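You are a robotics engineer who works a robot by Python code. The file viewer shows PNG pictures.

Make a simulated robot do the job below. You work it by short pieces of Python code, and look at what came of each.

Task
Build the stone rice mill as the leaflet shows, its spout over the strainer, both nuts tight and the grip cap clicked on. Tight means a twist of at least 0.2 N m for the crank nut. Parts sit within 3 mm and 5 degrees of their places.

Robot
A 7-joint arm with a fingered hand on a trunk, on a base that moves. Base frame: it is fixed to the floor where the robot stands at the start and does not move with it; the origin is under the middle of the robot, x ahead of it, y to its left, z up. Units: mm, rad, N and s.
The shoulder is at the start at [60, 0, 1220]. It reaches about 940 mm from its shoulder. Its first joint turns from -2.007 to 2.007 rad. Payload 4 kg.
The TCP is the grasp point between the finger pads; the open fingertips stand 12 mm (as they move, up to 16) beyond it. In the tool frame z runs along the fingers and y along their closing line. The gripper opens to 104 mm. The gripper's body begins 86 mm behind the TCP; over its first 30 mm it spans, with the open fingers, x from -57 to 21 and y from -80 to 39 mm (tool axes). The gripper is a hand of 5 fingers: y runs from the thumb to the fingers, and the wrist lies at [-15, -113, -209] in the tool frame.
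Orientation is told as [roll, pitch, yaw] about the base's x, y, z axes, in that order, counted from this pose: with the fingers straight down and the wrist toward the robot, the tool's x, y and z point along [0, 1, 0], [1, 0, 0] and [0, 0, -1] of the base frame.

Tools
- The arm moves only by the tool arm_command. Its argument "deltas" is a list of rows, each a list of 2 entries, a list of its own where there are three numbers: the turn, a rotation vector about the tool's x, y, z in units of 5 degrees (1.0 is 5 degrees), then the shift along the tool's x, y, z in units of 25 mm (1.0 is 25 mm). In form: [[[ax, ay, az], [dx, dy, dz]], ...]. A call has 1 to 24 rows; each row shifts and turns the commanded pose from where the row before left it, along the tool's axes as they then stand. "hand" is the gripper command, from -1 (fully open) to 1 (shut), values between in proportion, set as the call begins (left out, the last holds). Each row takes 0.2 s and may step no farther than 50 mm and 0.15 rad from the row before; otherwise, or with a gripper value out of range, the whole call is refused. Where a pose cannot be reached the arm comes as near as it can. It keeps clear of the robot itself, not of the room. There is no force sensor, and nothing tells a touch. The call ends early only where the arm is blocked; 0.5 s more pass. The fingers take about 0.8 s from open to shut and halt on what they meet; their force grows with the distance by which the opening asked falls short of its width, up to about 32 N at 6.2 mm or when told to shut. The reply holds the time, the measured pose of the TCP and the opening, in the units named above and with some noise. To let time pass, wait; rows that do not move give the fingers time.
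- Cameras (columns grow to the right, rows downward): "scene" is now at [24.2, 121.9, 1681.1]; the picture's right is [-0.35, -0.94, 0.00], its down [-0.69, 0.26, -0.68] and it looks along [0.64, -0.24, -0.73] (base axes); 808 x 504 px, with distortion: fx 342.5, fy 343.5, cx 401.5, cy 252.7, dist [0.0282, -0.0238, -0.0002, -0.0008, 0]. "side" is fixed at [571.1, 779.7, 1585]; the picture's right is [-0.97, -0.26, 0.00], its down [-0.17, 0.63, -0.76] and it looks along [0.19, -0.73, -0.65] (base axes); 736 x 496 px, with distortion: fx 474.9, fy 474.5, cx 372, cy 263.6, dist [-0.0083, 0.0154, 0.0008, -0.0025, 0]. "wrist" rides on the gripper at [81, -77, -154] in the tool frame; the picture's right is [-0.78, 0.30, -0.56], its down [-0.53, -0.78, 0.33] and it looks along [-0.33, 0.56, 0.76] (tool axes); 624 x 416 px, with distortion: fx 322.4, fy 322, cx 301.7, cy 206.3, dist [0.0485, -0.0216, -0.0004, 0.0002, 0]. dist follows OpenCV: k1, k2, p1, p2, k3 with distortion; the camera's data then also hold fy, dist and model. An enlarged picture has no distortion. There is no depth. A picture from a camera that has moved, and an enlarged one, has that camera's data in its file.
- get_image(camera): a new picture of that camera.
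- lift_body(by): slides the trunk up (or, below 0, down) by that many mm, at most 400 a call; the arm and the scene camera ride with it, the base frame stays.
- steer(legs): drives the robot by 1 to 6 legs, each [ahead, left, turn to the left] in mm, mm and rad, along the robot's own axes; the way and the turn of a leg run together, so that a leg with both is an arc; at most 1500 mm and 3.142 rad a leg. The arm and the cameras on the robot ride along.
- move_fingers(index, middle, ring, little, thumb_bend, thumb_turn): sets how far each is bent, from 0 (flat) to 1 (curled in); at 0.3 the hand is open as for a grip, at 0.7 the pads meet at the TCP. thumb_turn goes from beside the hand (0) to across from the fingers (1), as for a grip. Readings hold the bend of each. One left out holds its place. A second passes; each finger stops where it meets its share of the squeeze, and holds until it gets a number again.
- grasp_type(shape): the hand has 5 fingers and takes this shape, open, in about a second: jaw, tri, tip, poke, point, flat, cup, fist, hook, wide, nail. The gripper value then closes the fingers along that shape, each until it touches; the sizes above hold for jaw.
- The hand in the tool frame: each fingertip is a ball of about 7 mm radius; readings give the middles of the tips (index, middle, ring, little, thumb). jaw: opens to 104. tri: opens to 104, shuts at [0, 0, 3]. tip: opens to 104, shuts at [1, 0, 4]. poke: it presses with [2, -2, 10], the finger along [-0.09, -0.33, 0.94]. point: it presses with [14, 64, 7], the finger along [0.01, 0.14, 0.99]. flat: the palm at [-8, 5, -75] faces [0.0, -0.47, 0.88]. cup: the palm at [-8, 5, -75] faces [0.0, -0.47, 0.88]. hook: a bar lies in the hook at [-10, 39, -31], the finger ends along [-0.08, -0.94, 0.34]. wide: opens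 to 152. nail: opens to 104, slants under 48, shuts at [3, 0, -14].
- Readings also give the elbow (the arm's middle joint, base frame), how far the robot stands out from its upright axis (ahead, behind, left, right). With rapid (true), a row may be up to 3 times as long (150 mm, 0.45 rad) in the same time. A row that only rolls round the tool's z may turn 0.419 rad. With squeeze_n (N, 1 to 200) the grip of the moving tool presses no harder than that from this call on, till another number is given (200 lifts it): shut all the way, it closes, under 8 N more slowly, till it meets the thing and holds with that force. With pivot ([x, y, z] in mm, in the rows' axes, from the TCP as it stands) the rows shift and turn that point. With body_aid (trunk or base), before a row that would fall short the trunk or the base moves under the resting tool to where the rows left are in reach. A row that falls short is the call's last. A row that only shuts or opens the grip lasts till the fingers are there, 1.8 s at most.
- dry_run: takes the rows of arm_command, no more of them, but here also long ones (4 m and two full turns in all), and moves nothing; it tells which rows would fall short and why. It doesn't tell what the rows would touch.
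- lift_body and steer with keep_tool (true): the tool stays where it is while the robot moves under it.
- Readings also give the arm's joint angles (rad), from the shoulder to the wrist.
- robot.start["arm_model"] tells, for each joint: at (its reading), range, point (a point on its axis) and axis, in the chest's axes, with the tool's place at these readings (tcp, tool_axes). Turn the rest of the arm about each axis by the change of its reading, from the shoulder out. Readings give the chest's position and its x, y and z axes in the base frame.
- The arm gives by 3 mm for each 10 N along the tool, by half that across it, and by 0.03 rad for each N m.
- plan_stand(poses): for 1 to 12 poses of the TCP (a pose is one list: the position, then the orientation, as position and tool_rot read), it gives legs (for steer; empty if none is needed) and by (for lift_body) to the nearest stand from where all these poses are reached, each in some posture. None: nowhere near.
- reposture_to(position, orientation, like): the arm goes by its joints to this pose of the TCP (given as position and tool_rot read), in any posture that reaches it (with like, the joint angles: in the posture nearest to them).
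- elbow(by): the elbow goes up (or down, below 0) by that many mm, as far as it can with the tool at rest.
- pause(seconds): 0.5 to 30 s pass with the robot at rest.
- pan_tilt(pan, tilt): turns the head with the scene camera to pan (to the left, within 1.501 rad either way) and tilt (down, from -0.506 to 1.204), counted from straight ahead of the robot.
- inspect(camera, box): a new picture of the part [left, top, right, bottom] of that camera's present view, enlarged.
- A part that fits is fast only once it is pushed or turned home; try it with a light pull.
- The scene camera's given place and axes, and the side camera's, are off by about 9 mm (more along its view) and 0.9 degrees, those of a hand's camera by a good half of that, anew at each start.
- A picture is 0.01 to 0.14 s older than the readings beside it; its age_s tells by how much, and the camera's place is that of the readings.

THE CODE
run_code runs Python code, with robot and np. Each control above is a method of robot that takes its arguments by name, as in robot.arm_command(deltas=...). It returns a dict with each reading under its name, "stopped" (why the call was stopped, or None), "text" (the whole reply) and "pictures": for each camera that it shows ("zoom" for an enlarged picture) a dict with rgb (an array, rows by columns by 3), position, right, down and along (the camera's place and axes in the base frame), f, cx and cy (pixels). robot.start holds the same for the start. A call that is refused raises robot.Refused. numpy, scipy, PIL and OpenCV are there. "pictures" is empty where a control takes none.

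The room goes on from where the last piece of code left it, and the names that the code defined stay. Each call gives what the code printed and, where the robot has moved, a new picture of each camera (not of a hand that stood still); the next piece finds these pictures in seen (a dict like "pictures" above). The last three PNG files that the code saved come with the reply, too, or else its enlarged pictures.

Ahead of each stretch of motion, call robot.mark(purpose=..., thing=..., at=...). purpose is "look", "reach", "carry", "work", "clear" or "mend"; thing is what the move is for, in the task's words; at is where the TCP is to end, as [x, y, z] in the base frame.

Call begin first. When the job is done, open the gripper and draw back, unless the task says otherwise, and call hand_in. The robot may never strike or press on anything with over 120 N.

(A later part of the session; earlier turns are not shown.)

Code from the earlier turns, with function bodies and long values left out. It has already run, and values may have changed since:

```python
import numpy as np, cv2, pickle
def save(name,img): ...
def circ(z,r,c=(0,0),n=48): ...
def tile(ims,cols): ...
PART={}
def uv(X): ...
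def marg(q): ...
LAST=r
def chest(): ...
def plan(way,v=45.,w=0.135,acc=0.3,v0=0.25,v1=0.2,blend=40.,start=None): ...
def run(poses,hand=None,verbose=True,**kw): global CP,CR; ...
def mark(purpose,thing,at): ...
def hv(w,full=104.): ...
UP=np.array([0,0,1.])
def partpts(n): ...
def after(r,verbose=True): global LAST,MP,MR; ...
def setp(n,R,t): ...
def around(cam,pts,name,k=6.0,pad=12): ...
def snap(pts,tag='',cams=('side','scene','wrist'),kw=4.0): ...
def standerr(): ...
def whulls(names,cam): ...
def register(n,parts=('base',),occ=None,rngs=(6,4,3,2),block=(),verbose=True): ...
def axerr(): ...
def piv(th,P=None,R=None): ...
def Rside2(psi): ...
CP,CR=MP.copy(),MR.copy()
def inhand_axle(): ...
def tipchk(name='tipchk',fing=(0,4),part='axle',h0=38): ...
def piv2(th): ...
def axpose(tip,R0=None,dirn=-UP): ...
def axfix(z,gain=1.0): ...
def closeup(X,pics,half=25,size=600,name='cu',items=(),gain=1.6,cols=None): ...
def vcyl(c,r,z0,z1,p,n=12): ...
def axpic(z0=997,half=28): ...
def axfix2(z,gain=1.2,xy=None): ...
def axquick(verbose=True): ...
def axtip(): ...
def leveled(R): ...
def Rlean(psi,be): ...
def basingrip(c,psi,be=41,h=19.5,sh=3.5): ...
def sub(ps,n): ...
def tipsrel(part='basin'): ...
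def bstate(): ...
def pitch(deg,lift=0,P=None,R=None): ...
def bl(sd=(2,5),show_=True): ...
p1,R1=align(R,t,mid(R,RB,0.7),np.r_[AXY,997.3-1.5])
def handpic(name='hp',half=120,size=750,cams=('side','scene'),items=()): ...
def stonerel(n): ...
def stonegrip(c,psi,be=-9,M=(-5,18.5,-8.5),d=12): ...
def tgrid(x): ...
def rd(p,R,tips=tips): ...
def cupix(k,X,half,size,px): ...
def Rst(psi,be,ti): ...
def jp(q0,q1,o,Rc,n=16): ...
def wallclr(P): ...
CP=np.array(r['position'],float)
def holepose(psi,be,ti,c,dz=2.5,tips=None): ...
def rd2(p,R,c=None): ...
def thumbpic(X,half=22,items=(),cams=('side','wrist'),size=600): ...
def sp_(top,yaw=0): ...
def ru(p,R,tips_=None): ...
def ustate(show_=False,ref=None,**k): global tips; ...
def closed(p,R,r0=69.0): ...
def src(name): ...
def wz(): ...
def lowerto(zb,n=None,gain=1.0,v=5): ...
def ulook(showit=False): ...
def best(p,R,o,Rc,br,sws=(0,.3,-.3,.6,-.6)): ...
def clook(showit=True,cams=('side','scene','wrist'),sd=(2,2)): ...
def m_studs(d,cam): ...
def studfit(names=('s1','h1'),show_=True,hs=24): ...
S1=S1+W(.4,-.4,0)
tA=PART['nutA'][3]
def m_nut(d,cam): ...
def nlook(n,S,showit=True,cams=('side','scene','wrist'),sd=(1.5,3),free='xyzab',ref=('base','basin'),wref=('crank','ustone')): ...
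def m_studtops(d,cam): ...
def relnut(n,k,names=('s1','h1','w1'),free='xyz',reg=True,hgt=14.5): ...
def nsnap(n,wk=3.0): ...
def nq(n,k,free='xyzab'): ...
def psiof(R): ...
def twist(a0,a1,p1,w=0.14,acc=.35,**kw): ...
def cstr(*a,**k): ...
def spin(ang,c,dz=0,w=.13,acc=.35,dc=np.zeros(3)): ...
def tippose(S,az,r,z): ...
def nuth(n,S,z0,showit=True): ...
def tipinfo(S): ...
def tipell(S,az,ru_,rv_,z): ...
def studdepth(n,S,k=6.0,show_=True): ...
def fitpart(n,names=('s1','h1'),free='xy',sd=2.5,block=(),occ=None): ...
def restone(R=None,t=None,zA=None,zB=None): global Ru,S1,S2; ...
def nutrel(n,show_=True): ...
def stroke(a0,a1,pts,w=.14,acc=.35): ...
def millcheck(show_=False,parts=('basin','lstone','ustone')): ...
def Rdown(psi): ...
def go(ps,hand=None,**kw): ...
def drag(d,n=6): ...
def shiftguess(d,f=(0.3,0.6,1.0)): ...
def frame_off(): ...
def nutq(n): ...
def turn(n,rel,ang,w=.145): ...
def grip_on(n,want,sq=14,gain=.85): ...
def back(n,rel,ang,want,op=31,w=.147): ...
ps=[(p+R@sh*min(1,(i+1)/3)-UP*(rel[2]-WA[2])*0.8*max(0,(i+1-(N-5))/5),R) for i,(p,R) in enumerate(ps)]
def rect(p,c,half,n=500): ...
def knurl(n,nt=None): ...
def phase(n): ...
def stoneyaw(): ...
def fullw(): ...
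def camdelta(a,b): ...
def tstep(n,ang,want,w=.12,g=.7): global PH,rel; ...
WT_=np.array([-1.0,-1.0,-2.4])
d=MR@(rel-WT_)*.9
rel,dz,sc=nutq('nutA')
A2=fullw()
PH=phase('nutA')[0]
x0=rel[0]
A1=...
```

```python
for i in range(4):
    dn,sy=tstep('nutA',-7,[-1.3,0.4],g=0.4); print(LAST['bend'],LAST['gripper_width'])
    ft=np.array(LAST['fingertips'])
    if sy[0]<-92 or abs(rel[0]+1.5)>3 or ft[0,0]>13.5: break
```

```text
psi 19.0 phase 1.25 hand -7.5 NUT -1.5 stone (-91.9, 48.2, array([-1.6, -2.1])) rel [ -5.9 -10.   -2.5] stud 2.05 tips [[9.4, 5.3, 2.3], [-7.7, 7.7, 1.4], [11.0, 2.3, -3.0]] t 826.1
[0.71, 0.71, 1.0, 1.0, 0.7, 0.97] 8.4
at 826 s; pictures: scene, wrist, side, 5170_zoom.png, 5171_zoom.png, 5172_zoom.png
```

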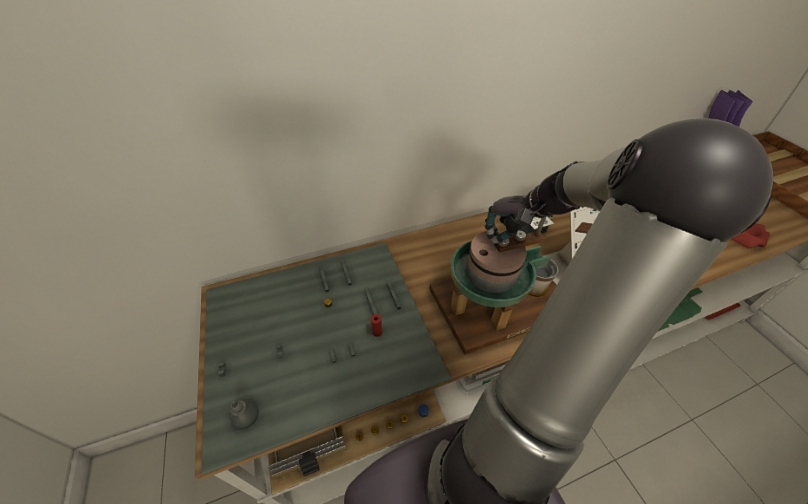

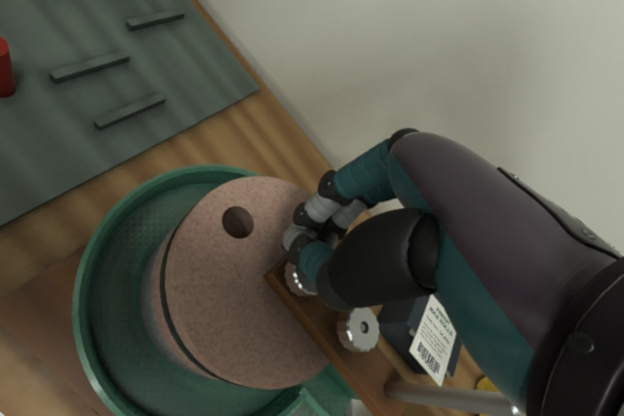

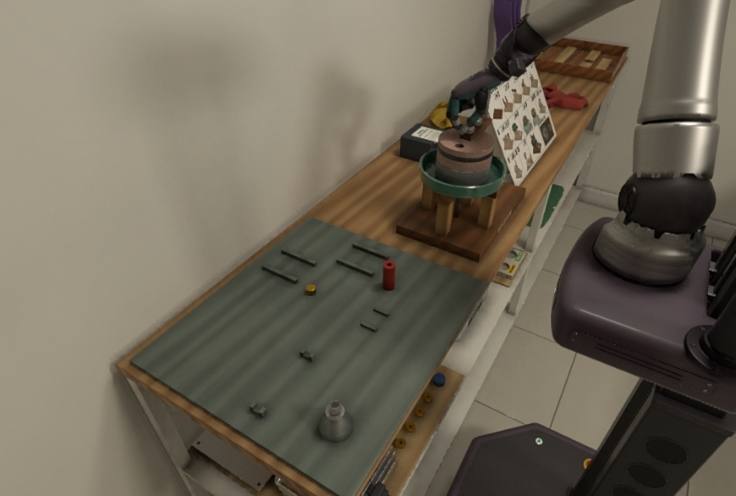

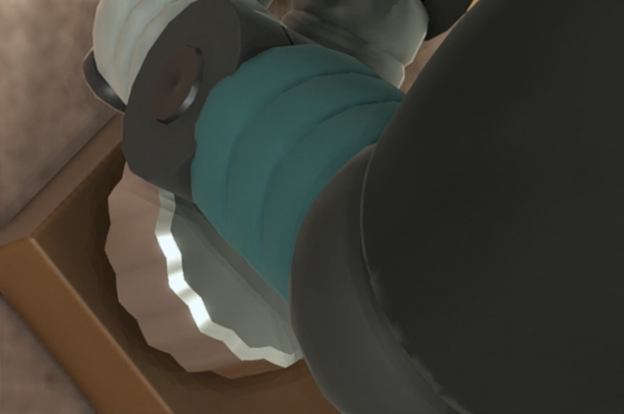

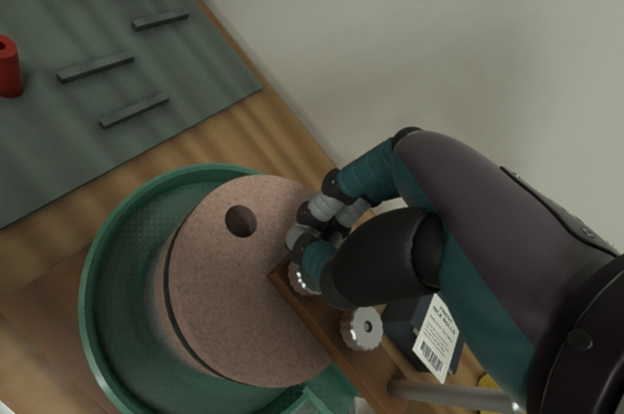

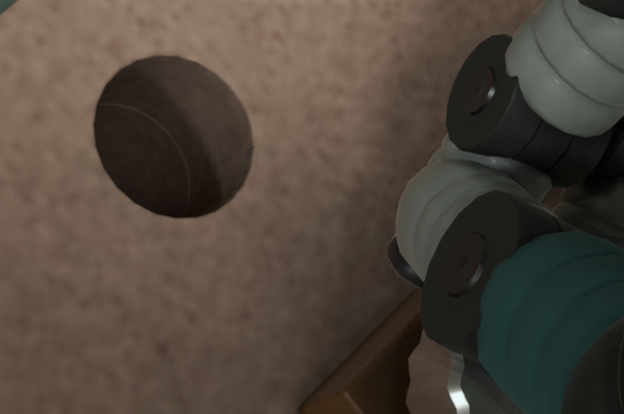

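```python
print(MR.T@(MP-CP))
d=MR@np.array([4.,6.,0])+UP*9
mark('mend','inner crank nut',CP+d)
run([(CP+d*.4,CR),(CP+d*.8,CR),(CP+d,CR)])
print(LAST['fingertips'],LAST['bend'])
save('th1',tile([closeup(PART['nutA'][3],['s1'],40,600,None,[],gain=1.4)]) if False else np.zeros((4,4,3),np.uint8))
snap(partpts('nutA'),'1',('side','scene'))
save('th2',closeup(PART['nutA'][3],['s1','h1'],45,700,None,['nutA'],gain=1.4))
```

```text
[ 2.66  0.4  -7.79]
t 827.3 stopped None | tcp [ 681.5  -73.1 1127.5] err [-2.7  1.   7. ] [-2.3  0.   6.7] rot [-0.07  0.13 -0.25] | w 2.0 q [ 1.08  0.51  0.34  1.66  0.59  0.78 -1.5 ] cz 1219.6
[[4.0, 5.6, 4.2], [-10.0, 3.2, 0.6], [-25.7, -4.0, -64.8], [-37.6, -4.7, -70.4], [7.3, 2.2, -2.3]] [0.7, 0.72, 1.0, 1.0, 0.74, 0.99]
at 827 s; pictures: scene, wrist, side, th2.png
```

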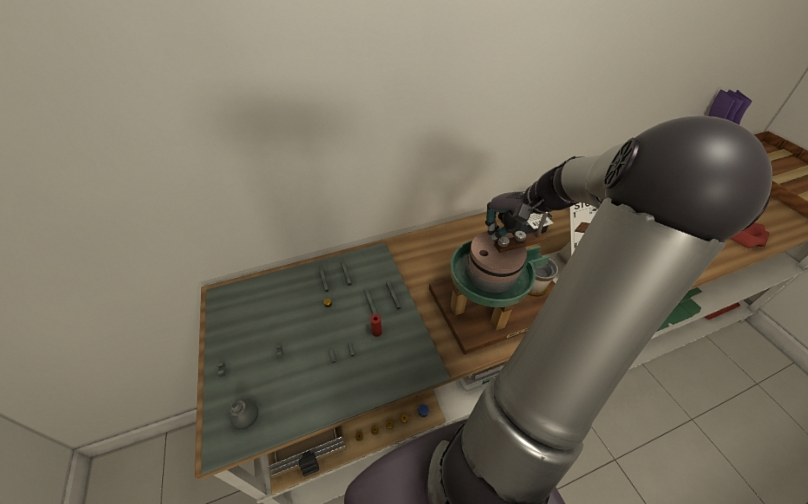

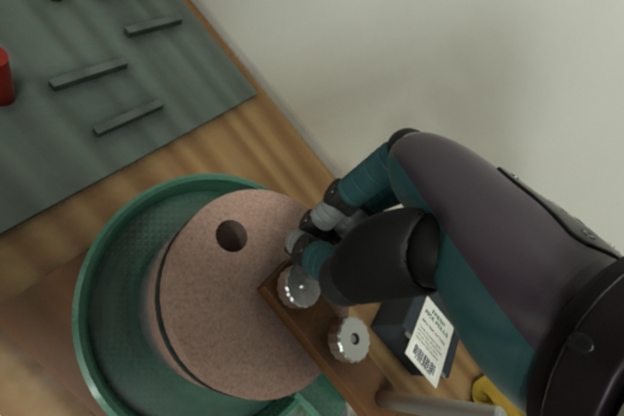

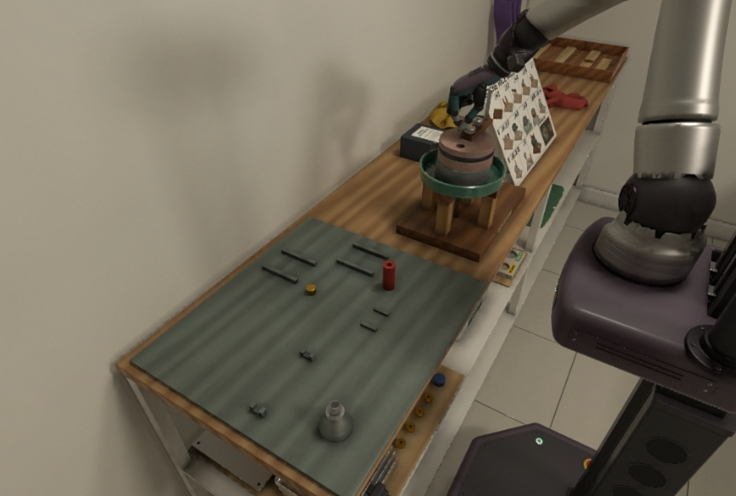

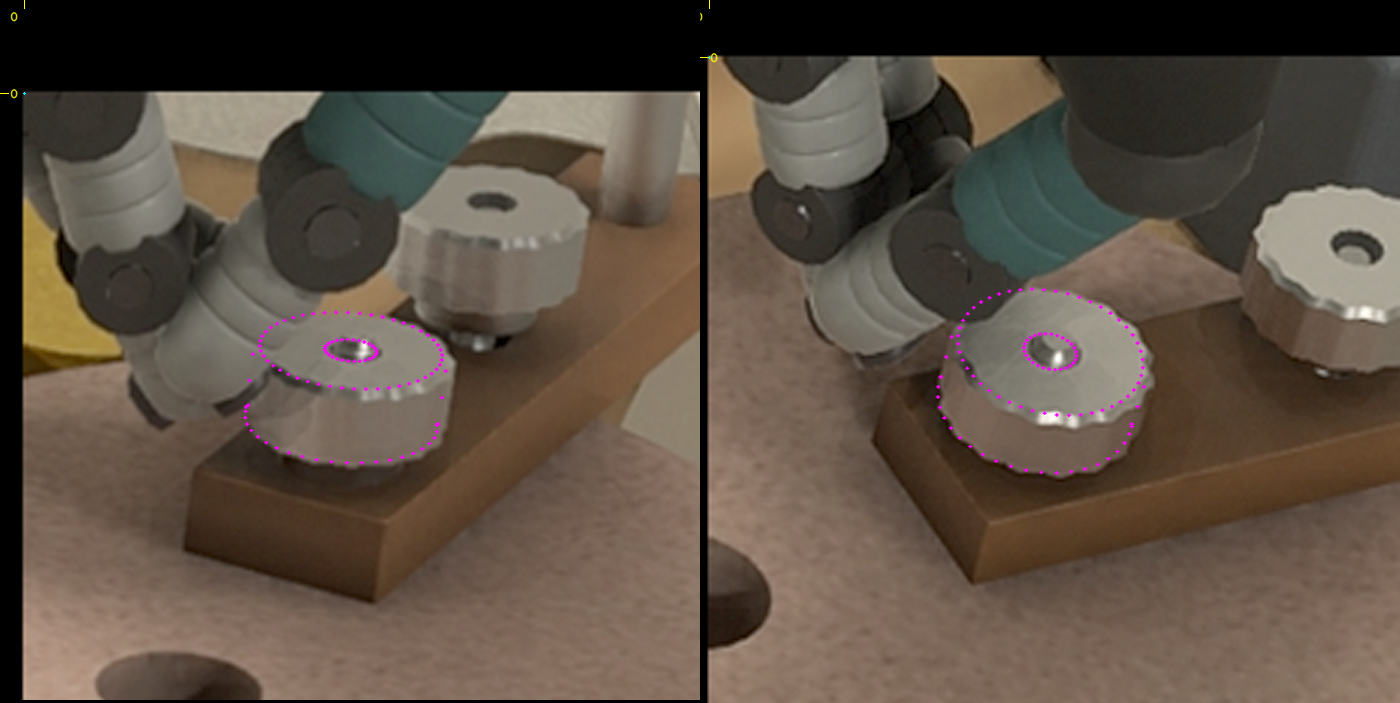

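```python
run([(CP+UP*6,CR),(CP+UP*11,CR)],verbose=False)
millcheck(False); frame_off()
setp('nutA',np.eye(3),S1+UP*26.9); rel,dz,sc=nutq('nutA'); print(rel,dz,sc,phase('nutA'),stoneyaw())
tA=PART['nutA'][3].copy(); R1=Rdown(55); bias=MP-CP; print(uv(bias))
WT_=np.array([-1.8,-0.5,-2.4]); pT=tA-R1@WT_-bias
ps=plan([(pT+UP*16,Rdown(45),6),(pT+UP*3,R1)],v=12,w=.13)
print(len(ps)); mark('reach','inner crank nut',pT)
go(ps,hand=hv(33,102)); rel,dz,sc=nutq('nutA'); print(rel,dz,sc,phase('nutA'),stoneyaw())
```

```text
Traceback (most recent call last):
  File "code355", line 2, in <module>
    millcheck(False); frame_off()
    ~~~~~~~~~^^^^^^^
  File "code317", line 17, in millcheck
    pts=np.vstack([basepts(100),partpts('ustone'),partpts('crank'),partpts('basin')]); snap(pts,'1',('side','scene')); oc=occ_hand(shape='tip')
                   ~~~~~~~^^^^^
  File "code31", line 7, in basepts
    def basepts(r=100): m,d,R,t=PART['base']; return rect(0,2*r,2*r)@R.T+t
                                                     ~~~~^^^^^^^^^^^
  File "code341", line 4, in rect
    P=c+X[...,None]*U+Y[...,None]*V; q=proj(p,P.reshape(-1,3)).reshape(n,n,2).astype(np.float32)
                                       ~~~~^^^^^^^^^^^^^^^^^^^
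TypeError: 'int' object is not subscriptable
at 829 s; pictures: scene, wrist, side
```

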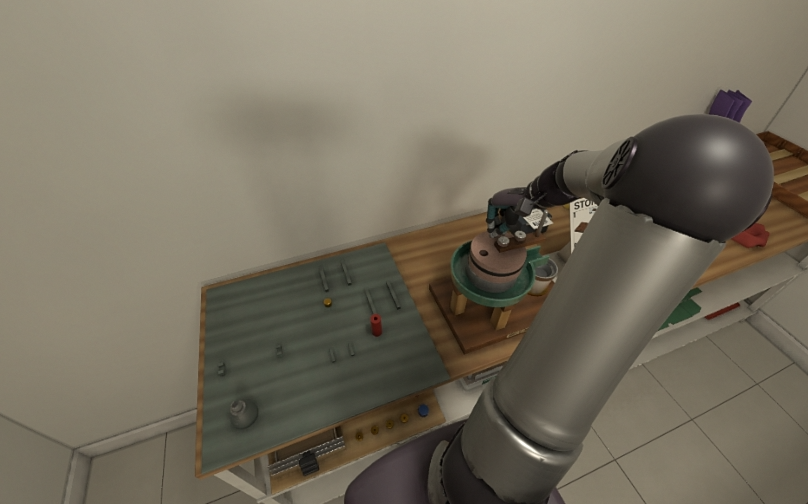

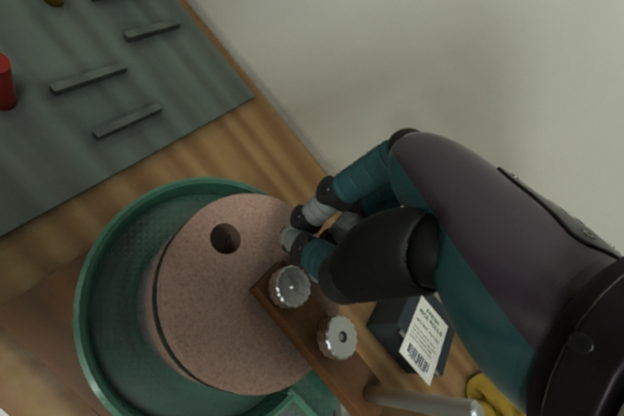

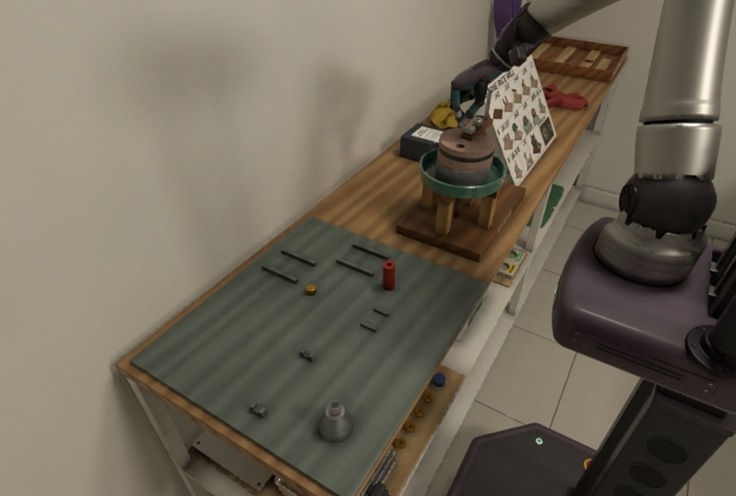

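```python
import linecache,re,gc,types
hits=[]
for k,v in linecache.cache.items():
    if k.startswith('code') and len(v)>=3:
        for i,l in enumerate(v[2]):
            for nm in ('rect','knurl','phase','stoneyaw','fullw','camdelta','tstep'):
                if re.match(r'def %s\('%nm,l): hits.append((k,i,l.rstrip()[:200]))
for h in hits: print(h)
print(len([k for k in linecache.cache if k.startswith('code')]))
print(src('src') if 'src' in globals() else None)
```

```text
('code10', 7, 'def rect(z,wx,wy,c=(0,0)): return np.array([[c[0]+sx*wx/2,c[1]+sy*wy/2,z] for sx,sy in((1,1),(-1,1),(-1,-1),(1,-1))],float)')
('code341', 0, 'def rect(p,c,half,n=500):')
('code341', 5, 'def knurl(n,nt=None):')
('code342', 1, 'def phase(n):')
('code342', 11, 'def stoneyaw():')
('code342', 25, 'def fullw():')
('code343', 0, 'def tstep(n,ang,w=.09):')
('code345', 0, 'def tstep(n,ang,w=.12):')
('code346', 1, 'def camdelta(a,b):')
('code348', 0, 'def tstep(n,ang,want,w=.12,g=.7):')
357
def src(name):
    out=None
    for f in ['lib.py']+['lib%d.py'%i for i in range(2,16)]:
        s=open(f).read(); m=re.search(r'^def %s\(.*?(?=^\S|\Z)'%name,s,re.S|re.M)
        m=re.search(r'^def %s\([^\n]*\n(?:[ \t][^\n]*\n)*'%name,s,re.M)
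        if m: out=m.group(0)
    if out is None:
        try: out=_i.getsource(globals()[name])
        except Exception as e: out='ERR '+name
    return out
at 829 s; pictures: none, as the robot has not moved
```

```python
rectify=rect
def rect(z,wx,wy,c=(0,0)): return np.array([[c[0]+sx*wx/2,c[1]+sy*wy/2,z] for sx,sy in((1,1),(-1,1),(-1,-1),(1,-1))],float)
exec(''.join(linecache.cache['code342'][2][11:25]).replace('rect(','rectify('))
millcheck(False); frame_off()
setp('nutA',np.eye(3),S1+UP*26.9); rel,dz,sc=nutq('nutA'); print(rel,dz,sc,phase('nutA'),stoneyaw())
tA=PART['nutA'][3].copy(); R1=Rdown(55); bias=MP-CP; print(uv(bias))
WT_=np.array([-1.8,-0.5,-2.4]); pT=tA-R1@WT_-bias
ps=plan([(pT+UP*17,Rdown(42),6),(pT+UP*3,R1)],v=12,w=.13)
print(len(ps)); mark('reach','inner crank nut',pT)
go(ps,hand=hv(33,102)); rel,dz,sc=nutq('nutA'); print(rel,dz,sc,phase('nutA'),stoneyaw())
```

```text
basin [  0.6  -1.4 996.5] yaw -89.8 lean [0. 0.]  [(290, 0.28), (219, 0.16)] cam shifts [[0.8, -2.0, -1.2], [1.1, -1.1, -1.9]]
lstone [   0.2   -1.9 1043.9] yaw 17.1 lean [0. 0.]  [(106, 0.47), (118, 0.37)] cam shifts [[2.2, -6.3, -3.7], [0.6, -0.6, -0.6]]
ustone [  -2.1   -2.6 1095. ] yaw -90.3 lean [0. 0.]  [(172, 0.34), (158, 0.29)] cam shifts [[1.1, -2.7, -1.3], [2.1, -2.0, -3.0]]
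beamN [0.4 0.3] lean [0. 0.]; beamF [ 1.1 -1.6] lean [0. 0.]; leg_far [-0.   0.4] lean [ 0.3 -0.5]; leg_left [0.1 0.3] lean [ 0.6 -1. ]
[ -8.19 -12.96  16.87] 1.999999999999984 0.71 (np.float64(3.0), np.float32(2.9)) (-90.2, 47.8, array([-3.4, -2.3]))
[-4.04  0.22  7.3 ]
7
t 830.6 stopped None | tcp [ 669.4  -86.5 1122.2] err [-3.8 -1.9  6.9] [-3.4 -1.4  6.5] rot [-0.24  0.17 -0.46] | w 33.6 q [ 1.11  0.71  0.41  1.37  0.39  1.23 -1.88] cz 1221.0
[-0.84  0.64  0.24] 2.0999999999999837 0.64 (np.float64(3.25), np.float32(2.77)) (-90.0, 47.5, array([-3.3, -3.2]))
at 831 s; pictures: scene, wrist, side, 5208_zoom.png, 5209_zoom.png, 5210_zoom.png
```

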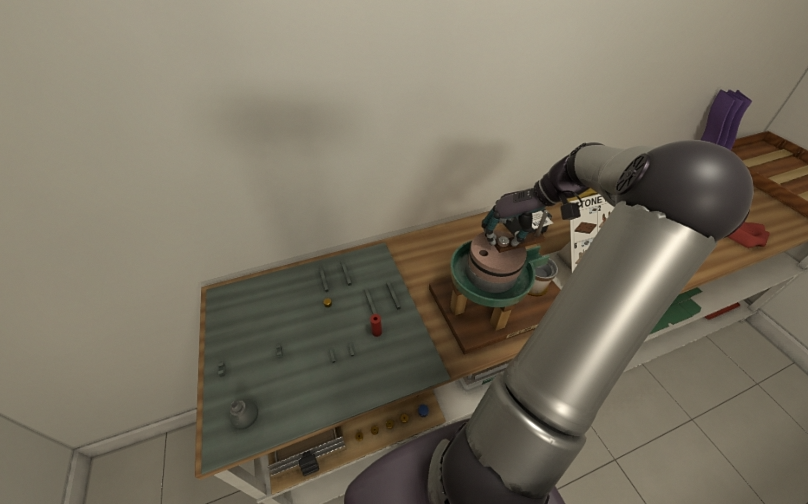

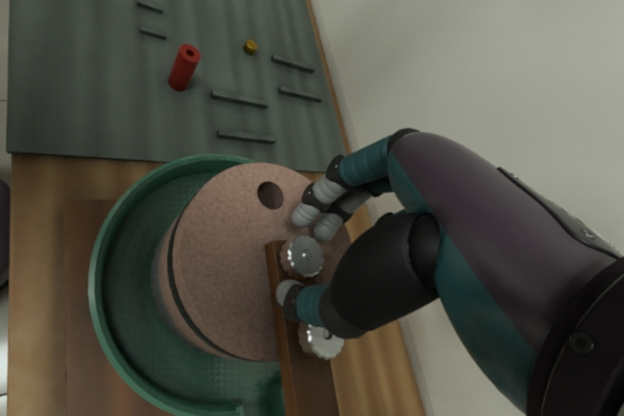

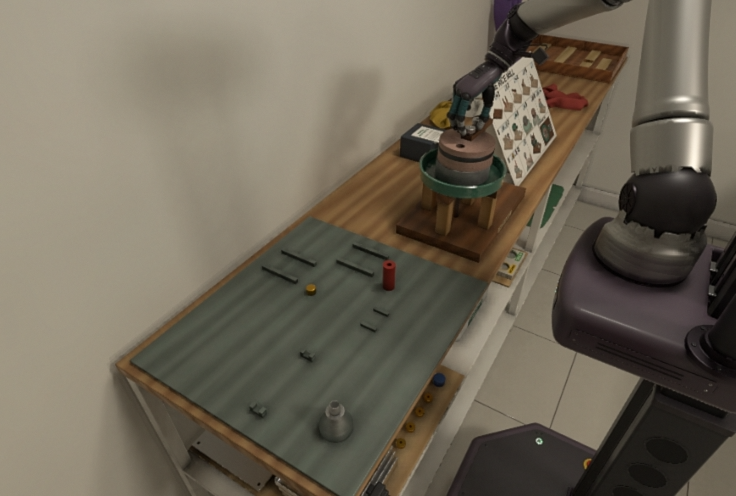

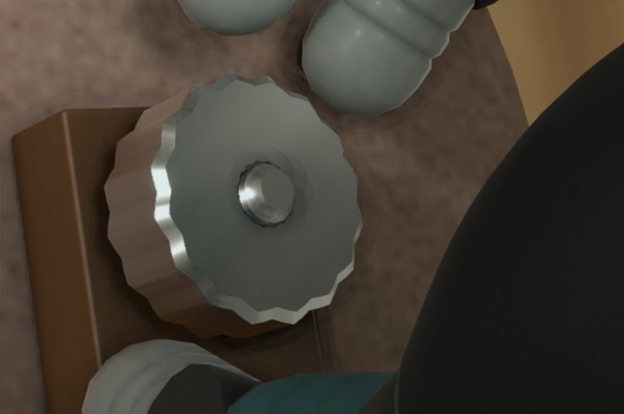

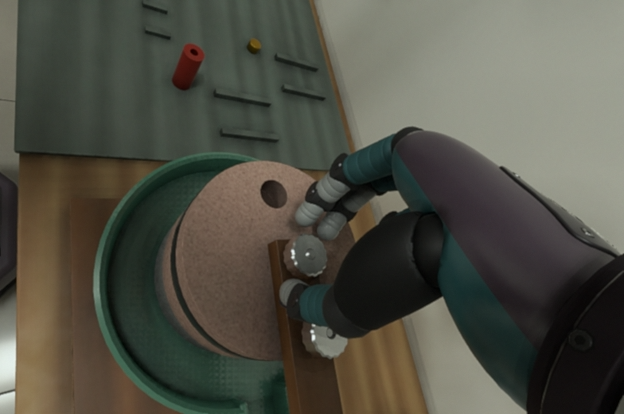

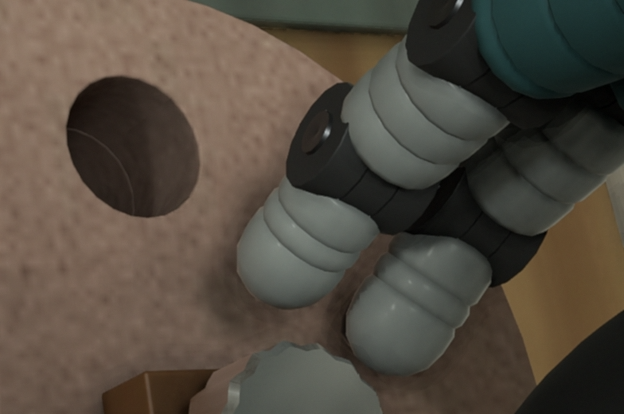

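```python
d=MR@(rel-np.array([-1.5,0,-2.4]))*.9; print(uv(d))
mark('work','inner crank nut',CP+d)
run([(CP+d,CR)]*2,verbose=False)
run([(CP,CR)],hand=hv(11,102),squeeze_n=200,verbose=False); rel,dz,sc=nutq('nutA')
PH=phase('nutA')[0]; print(rel,PH,stoneyaw(),LAST['fingertips'],LAST['bend'],LAST['gripper_width'],LAST['time'])
x0=rel[0]
for a in (-12,-6):
    dn,sy=tstep('nutA',a,[0,0],g=0); print(LAST['bend'],LAST['gripper_width'])
    if sy[0]<-92 or abs(rel[0]-x0)>2.5: break
```

```text
[-0.15  0.8  -2.38]
[-0.72 -4.71 -1.94] 13.5 (-105.8, 43.1, array([-7.1, -6.3])) [[7.6, 9.1, 1.9], [-7.1, 11.9, 1.9], [-25.1, -6.1, -63.7], [-35.4, -7.3, -69.7], [6.1, -0.2, -2.2]] [0.7, 0.68, 1.0, 1.0, 0.68, 1.0] 12.3 832.8
psi 43.1 phase 8.75 hand -12.1 NUT -4.8 stone (-105.7, 45.5, array([-8.2, -5.5])) rel [ 0.1 -8.4 -1.3] stud -1.70 tips [[8.3, 10.0, 3.0], [-8.7, 15.1, 3.5], [7.2, -3.7, -0.7]] t 834.3
[0.68, 0.64, 0.97, 0.98, 0.76, 0.99] 10.5
at 834 s; pictures: scene, wrist, side, 5226_zoom.png, 5227_zoom.png, 5228_zoom.png
```

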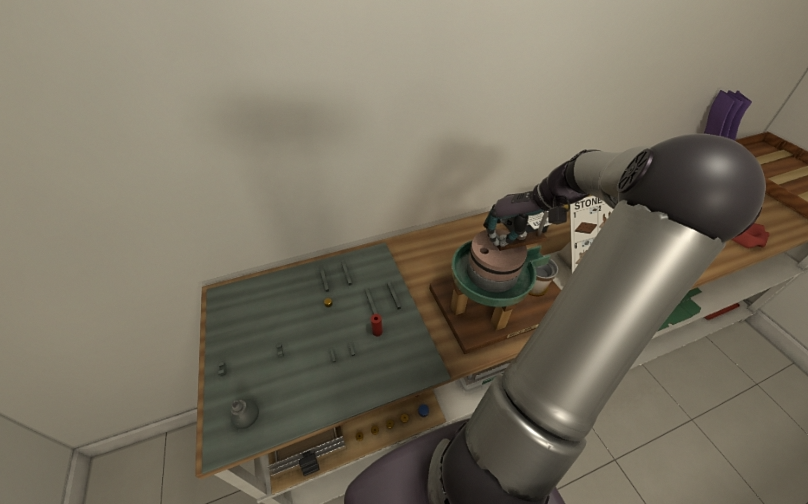

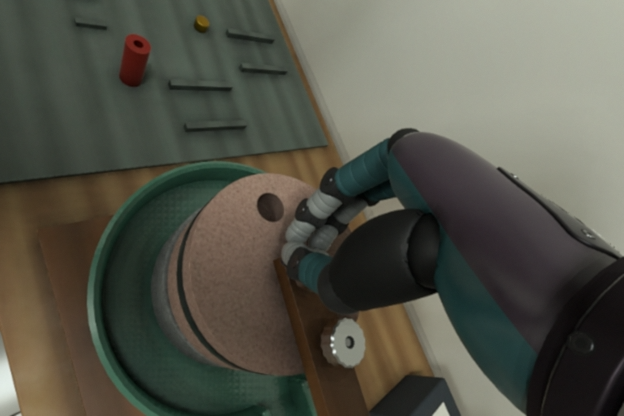

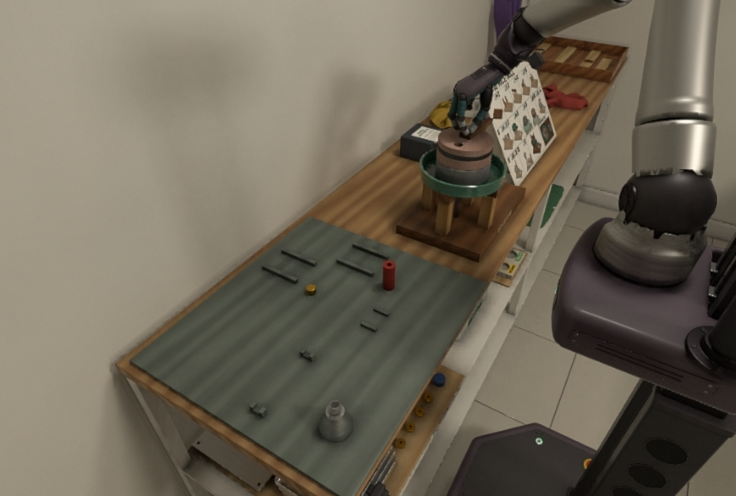

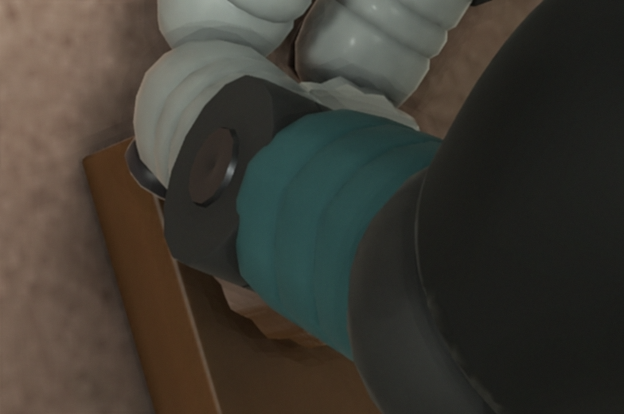

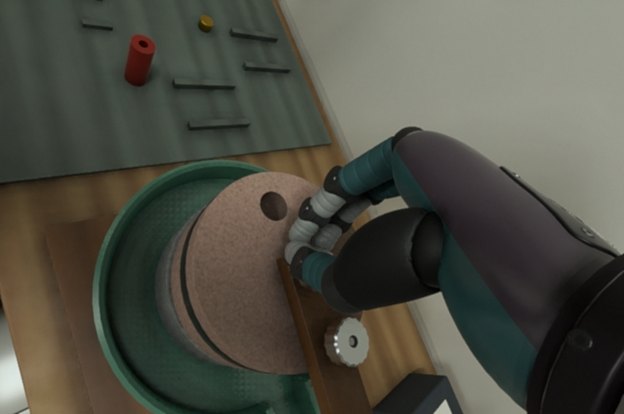

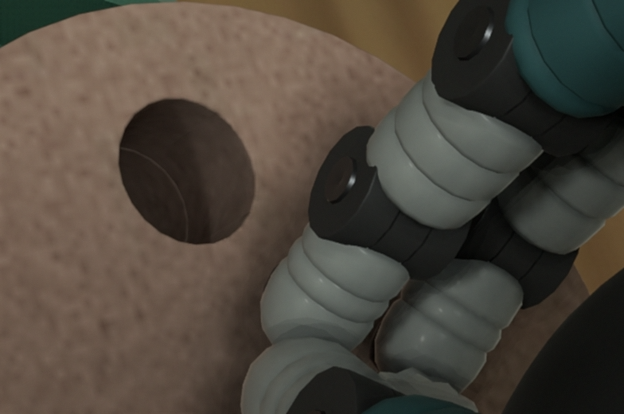

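```python
millcheck(True); frame_off(); print(MR.T@(S1+UP*27-MP), MR.T@(MP-CP))
snap(partpts('nutA')*1.0,'1',('side','scene'))
around('side',S1+UP*27+circ(0,50,n=8)[:,:3],'s1',6,pad=20); around('scene',S1+UP*27+circ(0,50,n=8)[:,:3],'h1',6,pad=20)
save('th3',closeup(S1+UP*27,['s1','h1'],45,700,None,[],gain=1.4))
```

```text
basin [  0.8  -3.6 996.5] yaw -89.7 lean [0. 0.]  [(300, 0.31), (292, 0.21)] cam shifts [[0.7, -1.4, -0.9], [1.1, -1.2, -2.0]]
lstone [   0.5   -3.4 1043.9] yaw 17.1 lean [0. 0.]  [(100, 0.34), (116, 0.51)] cam shifts [[1.9, -5.1, -3.0], [-0.6, 0.4, 0.7]]
ustone [   2.9   -5.9 1095. ] yaw -92.2 lean [0. 0.]  [(156, 0.34), (152, 0.3)] cam shifts [[0.9, -1.8, -0.9], [1.5, -1.6, -2.2]]
beamN [ 0.6 -2.3] lean [0. 0.]; beamF [ 1.1 -3.3] lean [0. 0.]; leg_far [ 0.2 -0.8] lean [-0.   0.6]; leg_left [ 0.1 -0.3] lean [ 0.6 -0.2]
[-10.62  -1.49  -1.34] [ 5.05 -0.41 -7.74]
at 834 s; pictures: mill68172.png, th3.png
```

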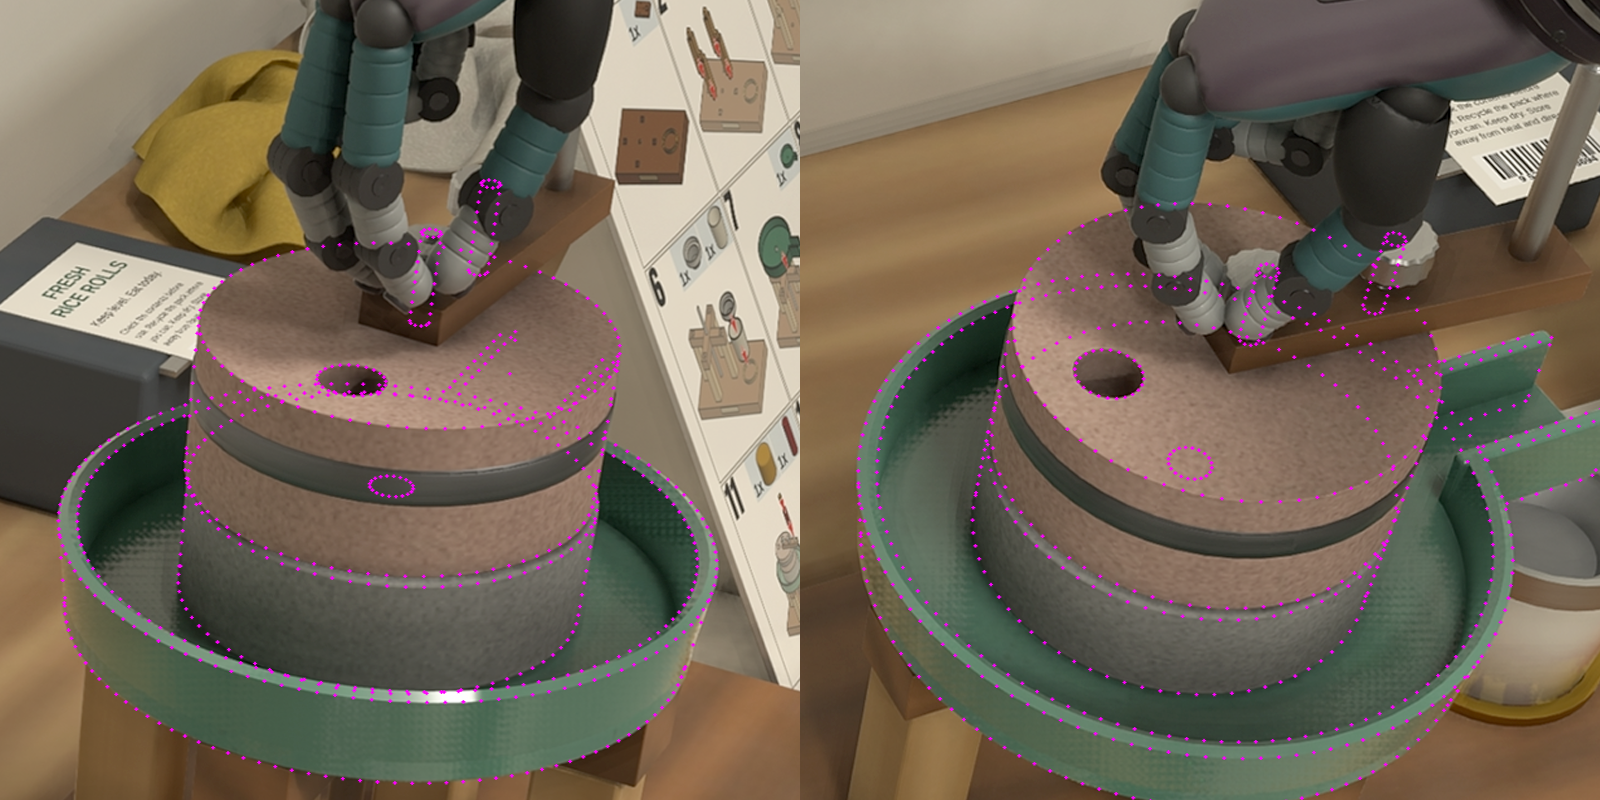

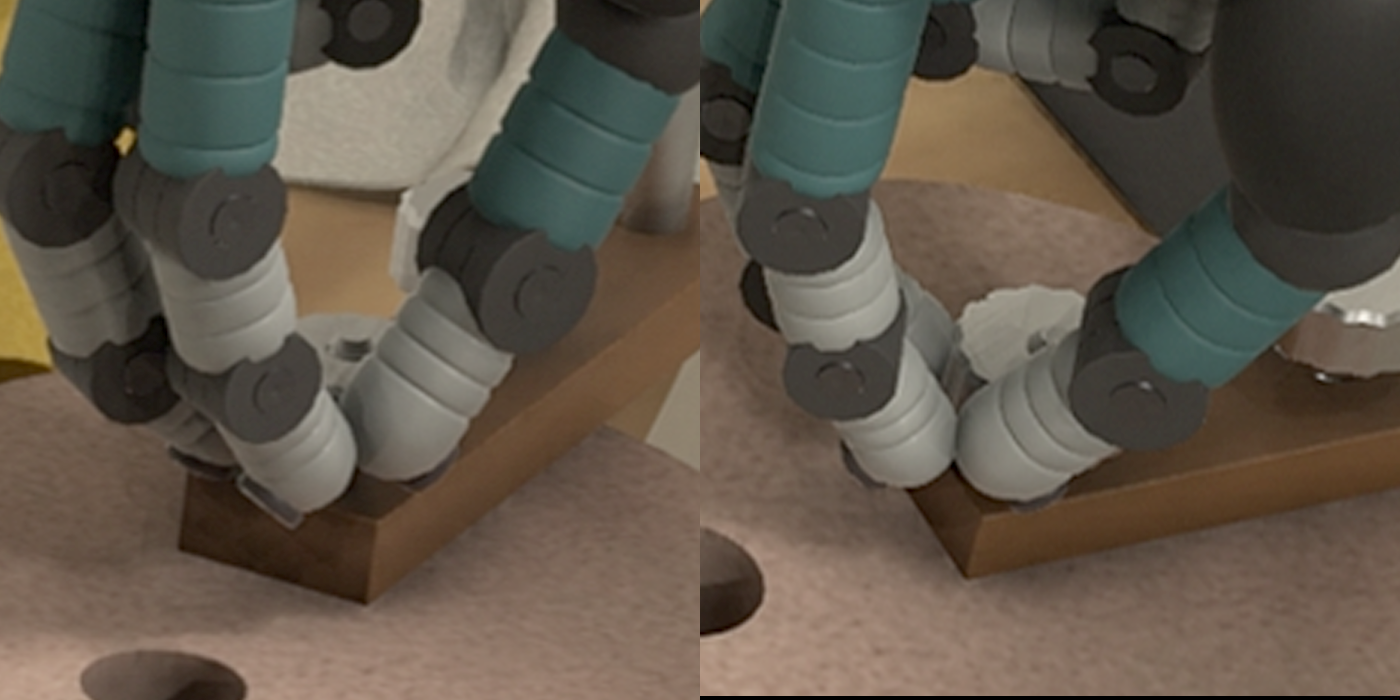

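```python
d=MR@np.array([9.,3.,0])
mark('mend','inner crank nut',CP+d+UP*18)
run([(CP+d*.4,CR),(CP+d*.8+UP*2,CR),(CP+d+UP*8,CR),(CP+d+UP*15,CR),(CP+d+UP*18,CR)])
millcheck(False); frame_off()
setp('nutA',np.eye(3),S1+UP*26.9); rel,dz,sc=nutq('nutA'); print(rel,dz,sc,phase('nutA'),stoneyaw()); print(LAST['fingertips'])
studdepth('nutA',None)
```

```text
t 835.9 stopped None | tcp [ 666.6  -78.7 1137. ] err [-3.4 -3.   6.1] [-2.4 -2.8  5.2] rot [-0.39  0.15 -0.39] | w 9.2 q [ 1.13  0.61  0.4   1.49  0.47  1.1  -1.76] cz 1219.9
basin [  0.7  -2.3 996.5] yaw -89.6 lean [0. 0.]  [(301, 0.28), (276, 0.15)] cam shifts [[0.9, -2.0, -1.2], [1.1, -1.1, -1.9]]
lstone [   0.5   -2.2 1043.9] yaw 17.1 lean [0. 0.]  [(103, 0.36), (112, 0.35)] cam shifts [[1.9, -4.8, -2.6], [1.7, -1.7, -2.7]]
ustone [   2.7   -4.4 1095. ] yaw -92.1 lean [0. 0.]  [(158, 0.33), (158, 0.34)] cam shifts [[1.1, -2.6, -1.3], [1.3, -1.4, -2.1]]
beamN [ 0.6 -1.3] lean [0. 0.]; beamF [ 0.9 -2.5] lean [0. 0.]; leg_far [ 0.2 -0.4] lean [-0.1  0. ]; leg_left [0.  0.3] lean [ 0.6 -0.8]
[-13.8    0.29  15.14] 3.449999999999979 0.26 (np.float64(22.25), np.float32(1.27)) (-91.0, 46.8, array([ 2.5, -6.2]))
[[8.8, 12.3, 4.4], [-7.2, 12.0, 4.2], [-24.3, -7.3, -54.5], [-36.8, -8.6, -61.5], [-0.1, -13.5, 2.3]]
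  stud tip over nut top 3.50 (score 0.27)
at 836 s; pictures: scene, wrist, side, sd68237.png
```

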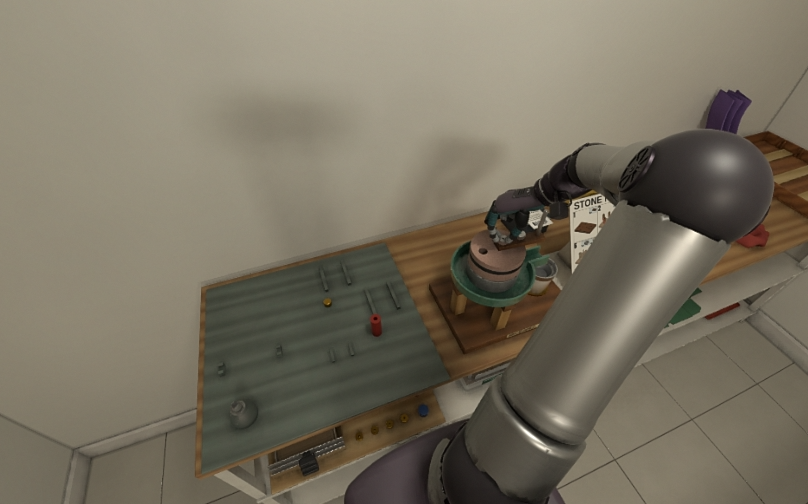

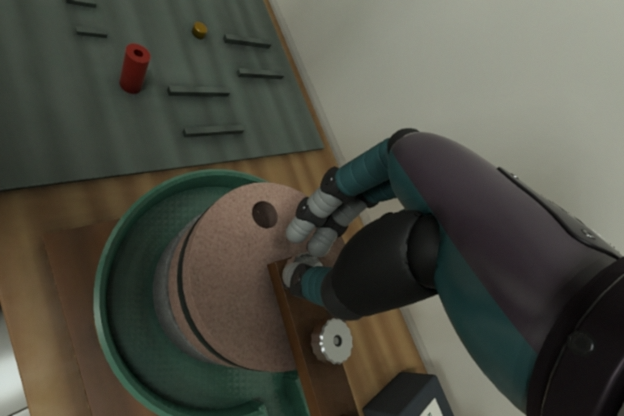

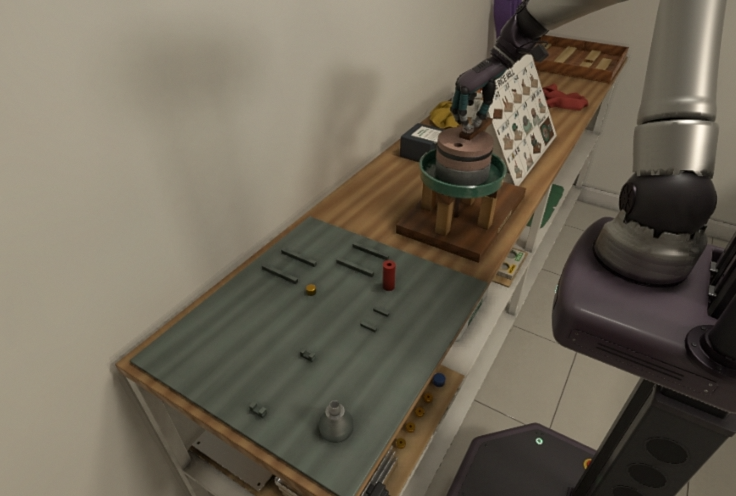

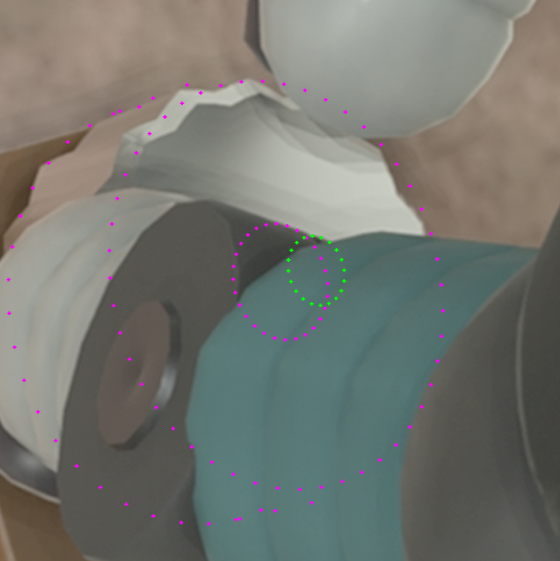

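```python
restone(zA=26.9,zB=29+1.7)
o,Rc=chest()
def Hpose(n,psi,ga,be=0,zc=3.0,hh=4.6):
    R=Rst(psi,be,ga); c=PART[n][3]-UP*hh; return c-R@[0.5,0,zc],R
for n in ('nutA','nutB'):
  for ga in (55,70):
    print(n,ga)
    for psi in range(-60,131,20):
        p,R=Hpose(n,psi,ga); s=cstr([(p,R)],31,'tip',skip=(n,),lim=8)
        qs=[best(p,R,o,Rc,b) for b in (1,-1)]
        print('  ',psi,[None if q is None else (round(marg(q),2),q[4:].round(1).tolist()) for q in qs],s[7:-5])
```

```text
nutA 55
   -60 [(np.float64(0.85), [-0.9, 1.2, 0.9]), (np.float64(0.67), [2.0, -1.3, -2.1])] crank/index 3.0@0, crank/thumb 4.4@0, nutB/index 7.7@0
   -40 [(np.float64(0.89), [-1.4, 1.1, 1.1]), (np.float64(0.89), [1.7, -1.1, -2.0])] crank/index 3.7@0, crank/thumb 4.0@0
   -20 [(np.float64(0.66), [-1.8, 0.8, 1.2]), (np.float64(0.66), [1.3, -0.8, -1.9])] crank/index 5.4@0, crank/thumb 5.8@0
   0 [(np.float64(0.42), [-2.4, 0.6, 1.6]), (np.float64(0.49), [0.7, -0.6, -1.6])] crank/index 6.2@0, crank/thumb 6.4@0
   20 [(np.float64(0.21), [2.7, 0.6, 2.6]), (np.float64(0.43), [-0.2, -0.5, -1.0])] crank/index 5.2@0, crank/thumb 5.3@0
   40 [(np.float64(0.45), [2.1, 0.7, 2.5]), (np.float64(0.49), [-1.1, -0.7, -0.6])] crank/index 3.5@0, crank/thumb 3.6@0
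   60 [(np.float64(0.27), [1.5, 1.0, 2.7]), (np.float64(0.66), [-1.6, -1.0, -0.4])] crank/thumb 3.2@0, crank/index 4.6@0, nutB/thumb 5.0@0
   80 [(np.float64(0.22), [1.2, 1.2, 2.8]), (np.float64(0.76), [-1.9, -1.2, -0.4])] nutB/thumb 0.6@0, crank/thumb 3.2@0, crank/index 6.0@0
   100 [(np.float64(0.22), [1.0, 1.5, 2.8]), (np.float64(0.48), [-2.2, -1.5, -0.4])] nutB/thumb -3.9@0, crank/thumb 3.2@0, ustone/thumb 5.6@0, crank/index 5.9@0
   120 [(np.float64(0.2), [0.8, 1.8, 2.7]), (np.float64(0.2), [-2.3, -1.8, -0.4])] nutB/thumb -5.7@0, ustone/thumb 1.2@0, crank/thumb 3.2@0, crank/index 4.3@0
nutA 70
   -60 [(np.float64(0.66), [-1.0, 1.3, 0.9]), (np.float64(0.66), [2.1, -1.3, -2.3])] crank/index 3.1@0, crank/thumb 4.5@0, nutB/index 7.6@0
   -40 [(np.float64(0.94), [-1.3, 1.0, 1.0]), (np.float64(0.89), [1.9, -1.0, -2.1])] crank/index 3.7@0, crank/thumb 4.0@0
   -20 [(np.float64(0.66), [-1.9, 1.1, 1.3]), (np.float64(0.66), [1.3, -1.1, -1.9])] crank/index 5.5@0, crank/thumb 5.8@0
   0 [(np.float64(0.41), [-2.5, 1.0, 1.5]), (np.float64(0.45), [0.7, -1.0, -1.6])] crank/index 6.2@0, crank/thumb 6.4@0
   20 [(np.float64(-0.26), [3.1, 0.9, 1.8]), (np.float64(0.35), [-0.0, -0.9, -1.3])] crank/index 5.3@0, crank/thumb 5.4@0
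   40 [(np.float64(0.4), [2.4, 1.0, 2.1]), (np.float64(0.4), [-0.7, -1.0, -1.1])] crank/index 3.6@0, crank/thumb 3.7@0
   60 [(np.float64(0.57), [1.8, 1.1, 2.3]), (np.float64(0.57), [-1.3, -1.1, -0.9])] crank/thumb 3.3@0, crank/index 4.6@0, nutB/thumb 5.1@0
   80 [(np.float64(0.58), [1.4, 1.3, 2.4]), (np.float64(0.66), [-1.7, -1.3, -0.7])] nutB/thumb 0.6@0, crank/thumb 3.3@0, crank/index 6.0@0
   100 [(np.float64(0.4), [1.1, 1.6, 2.5]), (np.float64(0.58), [-2.2, -1.4, -0.5])] nutB/thumb -3.5@0, crank/thumb 3.3@0, ustone/thumb 6.0@0, crank/index 6.0@0
   120 [(np.float64(0.12), [0.9, 1.9, 2.5]), (np.float64(0.12), [-2.2, -1.9, -0.6])] nutB/thumb -10.4@0, ustone/thumb -2.0@0, crank/thumb 3.3@0, crank/index 4.4@0
nutB 55
   -60 [(np.float64(0.9), [-0.9, 1.1, 0.9]), (np.float64(0.72), [2.0, -1.3, -2.1])] nutA/thumb -0.0@0, ustone/thumb 3.5@0, crank/index 6.8@0, crank/thumb 7.0@0
   -40 [(np.float64(0.93), [-1.4, 1.0, 1.1]), (np.float64(0.92), [1.7, -1.0, -2.1])] nutA/thumb 3.1@0, ustone/thumb 5.4@0, crank/index 7.3@0, crank/thumb 7.6@0
   -20 [(np.float64(0.7), [-1.9, 0.7, 1.2]), (np.float64(0.7), [1.3, -0.7, -1.9])] all > 8
   0 [(np.float64(0.43), [-2.4, 0.7, 1.2]), (np.float64(0.55), [0.6, -0.5, -1.5])] all > 8
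   20 [(np.float64(0.34), [2.5, 0.7, 2.7]), (np.float64(0.52), [-0.5, -0.5, -0.9])] nutA/index 4.0@0
   40 [(np.float64(0.35), [1.9, 0.7, 2.7]), (np.float64(0.6), [-1.2, -0.7, -0.5])] ustone/index -0.8@0, nutA/index 0.2@0, crank/index 7.1@0, crank/thumb 7.3@0
   60 [(np.float64(0.2), [1.5, 1.0, 2.8]), (np.float64(0.78), [-1.7, -1.0, -0.3])] nutA/index -1.0@0, ustone/index 0.3@0, crank/index 6.8@0, crank/thumb 7.0@0
   80 [(np.float64(0.16), [1.2, 1.3, 2.8]), (np.float64(0.7), [-2.0, -1.3, -0.3])] nutA/index -0.9@0, crank/index 6.8@0, ustone/index 6.9@0, crank/thumb 7.0@0
   100 [(np.float64(0.17), [1.0, 1.6, 2.8]), (np.float64(0.4), [-2.2, -1.6, -0.3])] nutA/index 2.6@0, crank/index 6.8@0, crank/thumb 7.0@0
   120 [(np.float64(0.1), [0.8, 1.9, 2.8]), (np.float64(0.1), [-2.3, -1.9, -0.4])] crank/thumb -2.0@0, crank/index 6.8@0, nutA/index 7.7@0
nutB 70
   -60 [(np.float64(0.71), [-1.0, 1.3, 0.8]), (np.float64(0.7), [2.1, -1.3, -2.3])] nutA/thumb -3.7@0, ustone/thumb -0.0@0, crank/index 6.9@0, crank/thumb 7.1@0
   -40 [(np.float64(0.97), [-1.4, 1.0, 1.0]), (np.float64(0.8), [1.6, -1.2, -2.1])] nutA/thumb -2.2@0, ustone/thumb -1.9@0, crank/index 7.4@0, crank/thumb 7.7@0
   -20 [(np.float64(0.7), [-2.0, 1.0, 1.3]), (np.float64(0.7), [1.2, -1.0, -1.9])] nutA/thumb 1.7@0, ustone/thumb 4.6@0
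   0 [(np.float64(0.28), [-2.6, 0.9, 1.5]), (np.float64(0.5), [0.6, -0.9, -1.6])] all > 8
   20 [(np.float64(-0.1), [3.0, 0.9, 1.9]), (np.float64(0.43), [-0.2, -0.9, -1.3])] nutA/index -3.8@0, ustone/index 3.8@0
   40 [(np.float64(0.5), [2.3, 1.0, 2.1]), (np.float64(0.5), [-0.9, -1.0, -1.0])] ustone/index -8.8@0, nutA/index -6.0@0, crank/index 7.2@0, crank/thumb 7.4@0
   60 [(np.float64(0.64), [1.7, 1.2, 2.4]), (np.float64(0.69), [-1.4, -1.2, -0.8])] nutA/index -5.7@0, ustone/index -1.9@0, crank/index 6.9@0, crank/thumb 7.1@0
   80 [(np.float64(0.5), [1.4, 1.4, 2.5]), (np.float64(0.61), [-1.8, -1.4, -0.6])] nutA/index -2.0@0, crank/index 6.9@0, ustone/index 7.0@0, crank/thumb 7.1@0
   100 [(np.float64(0.34), [1.1, 1.7, 2.6]), (np.float64(0.49), [-2.3, -1.5, -0.5])] nutA/index 2.5@0, crank/index 6.9@0, crank/thumb 7.1@0
   120 [(np.float64(0.03), [0.9, 2.0, 2.6]), (np.float64(0.2), [-2.7, -1.8, -0.3])] crank/thumb -1.3@0, crank/index 6.9@0, nutA/index 7.6@0
at 836 s; pictures: none, as the robot has not moved
```

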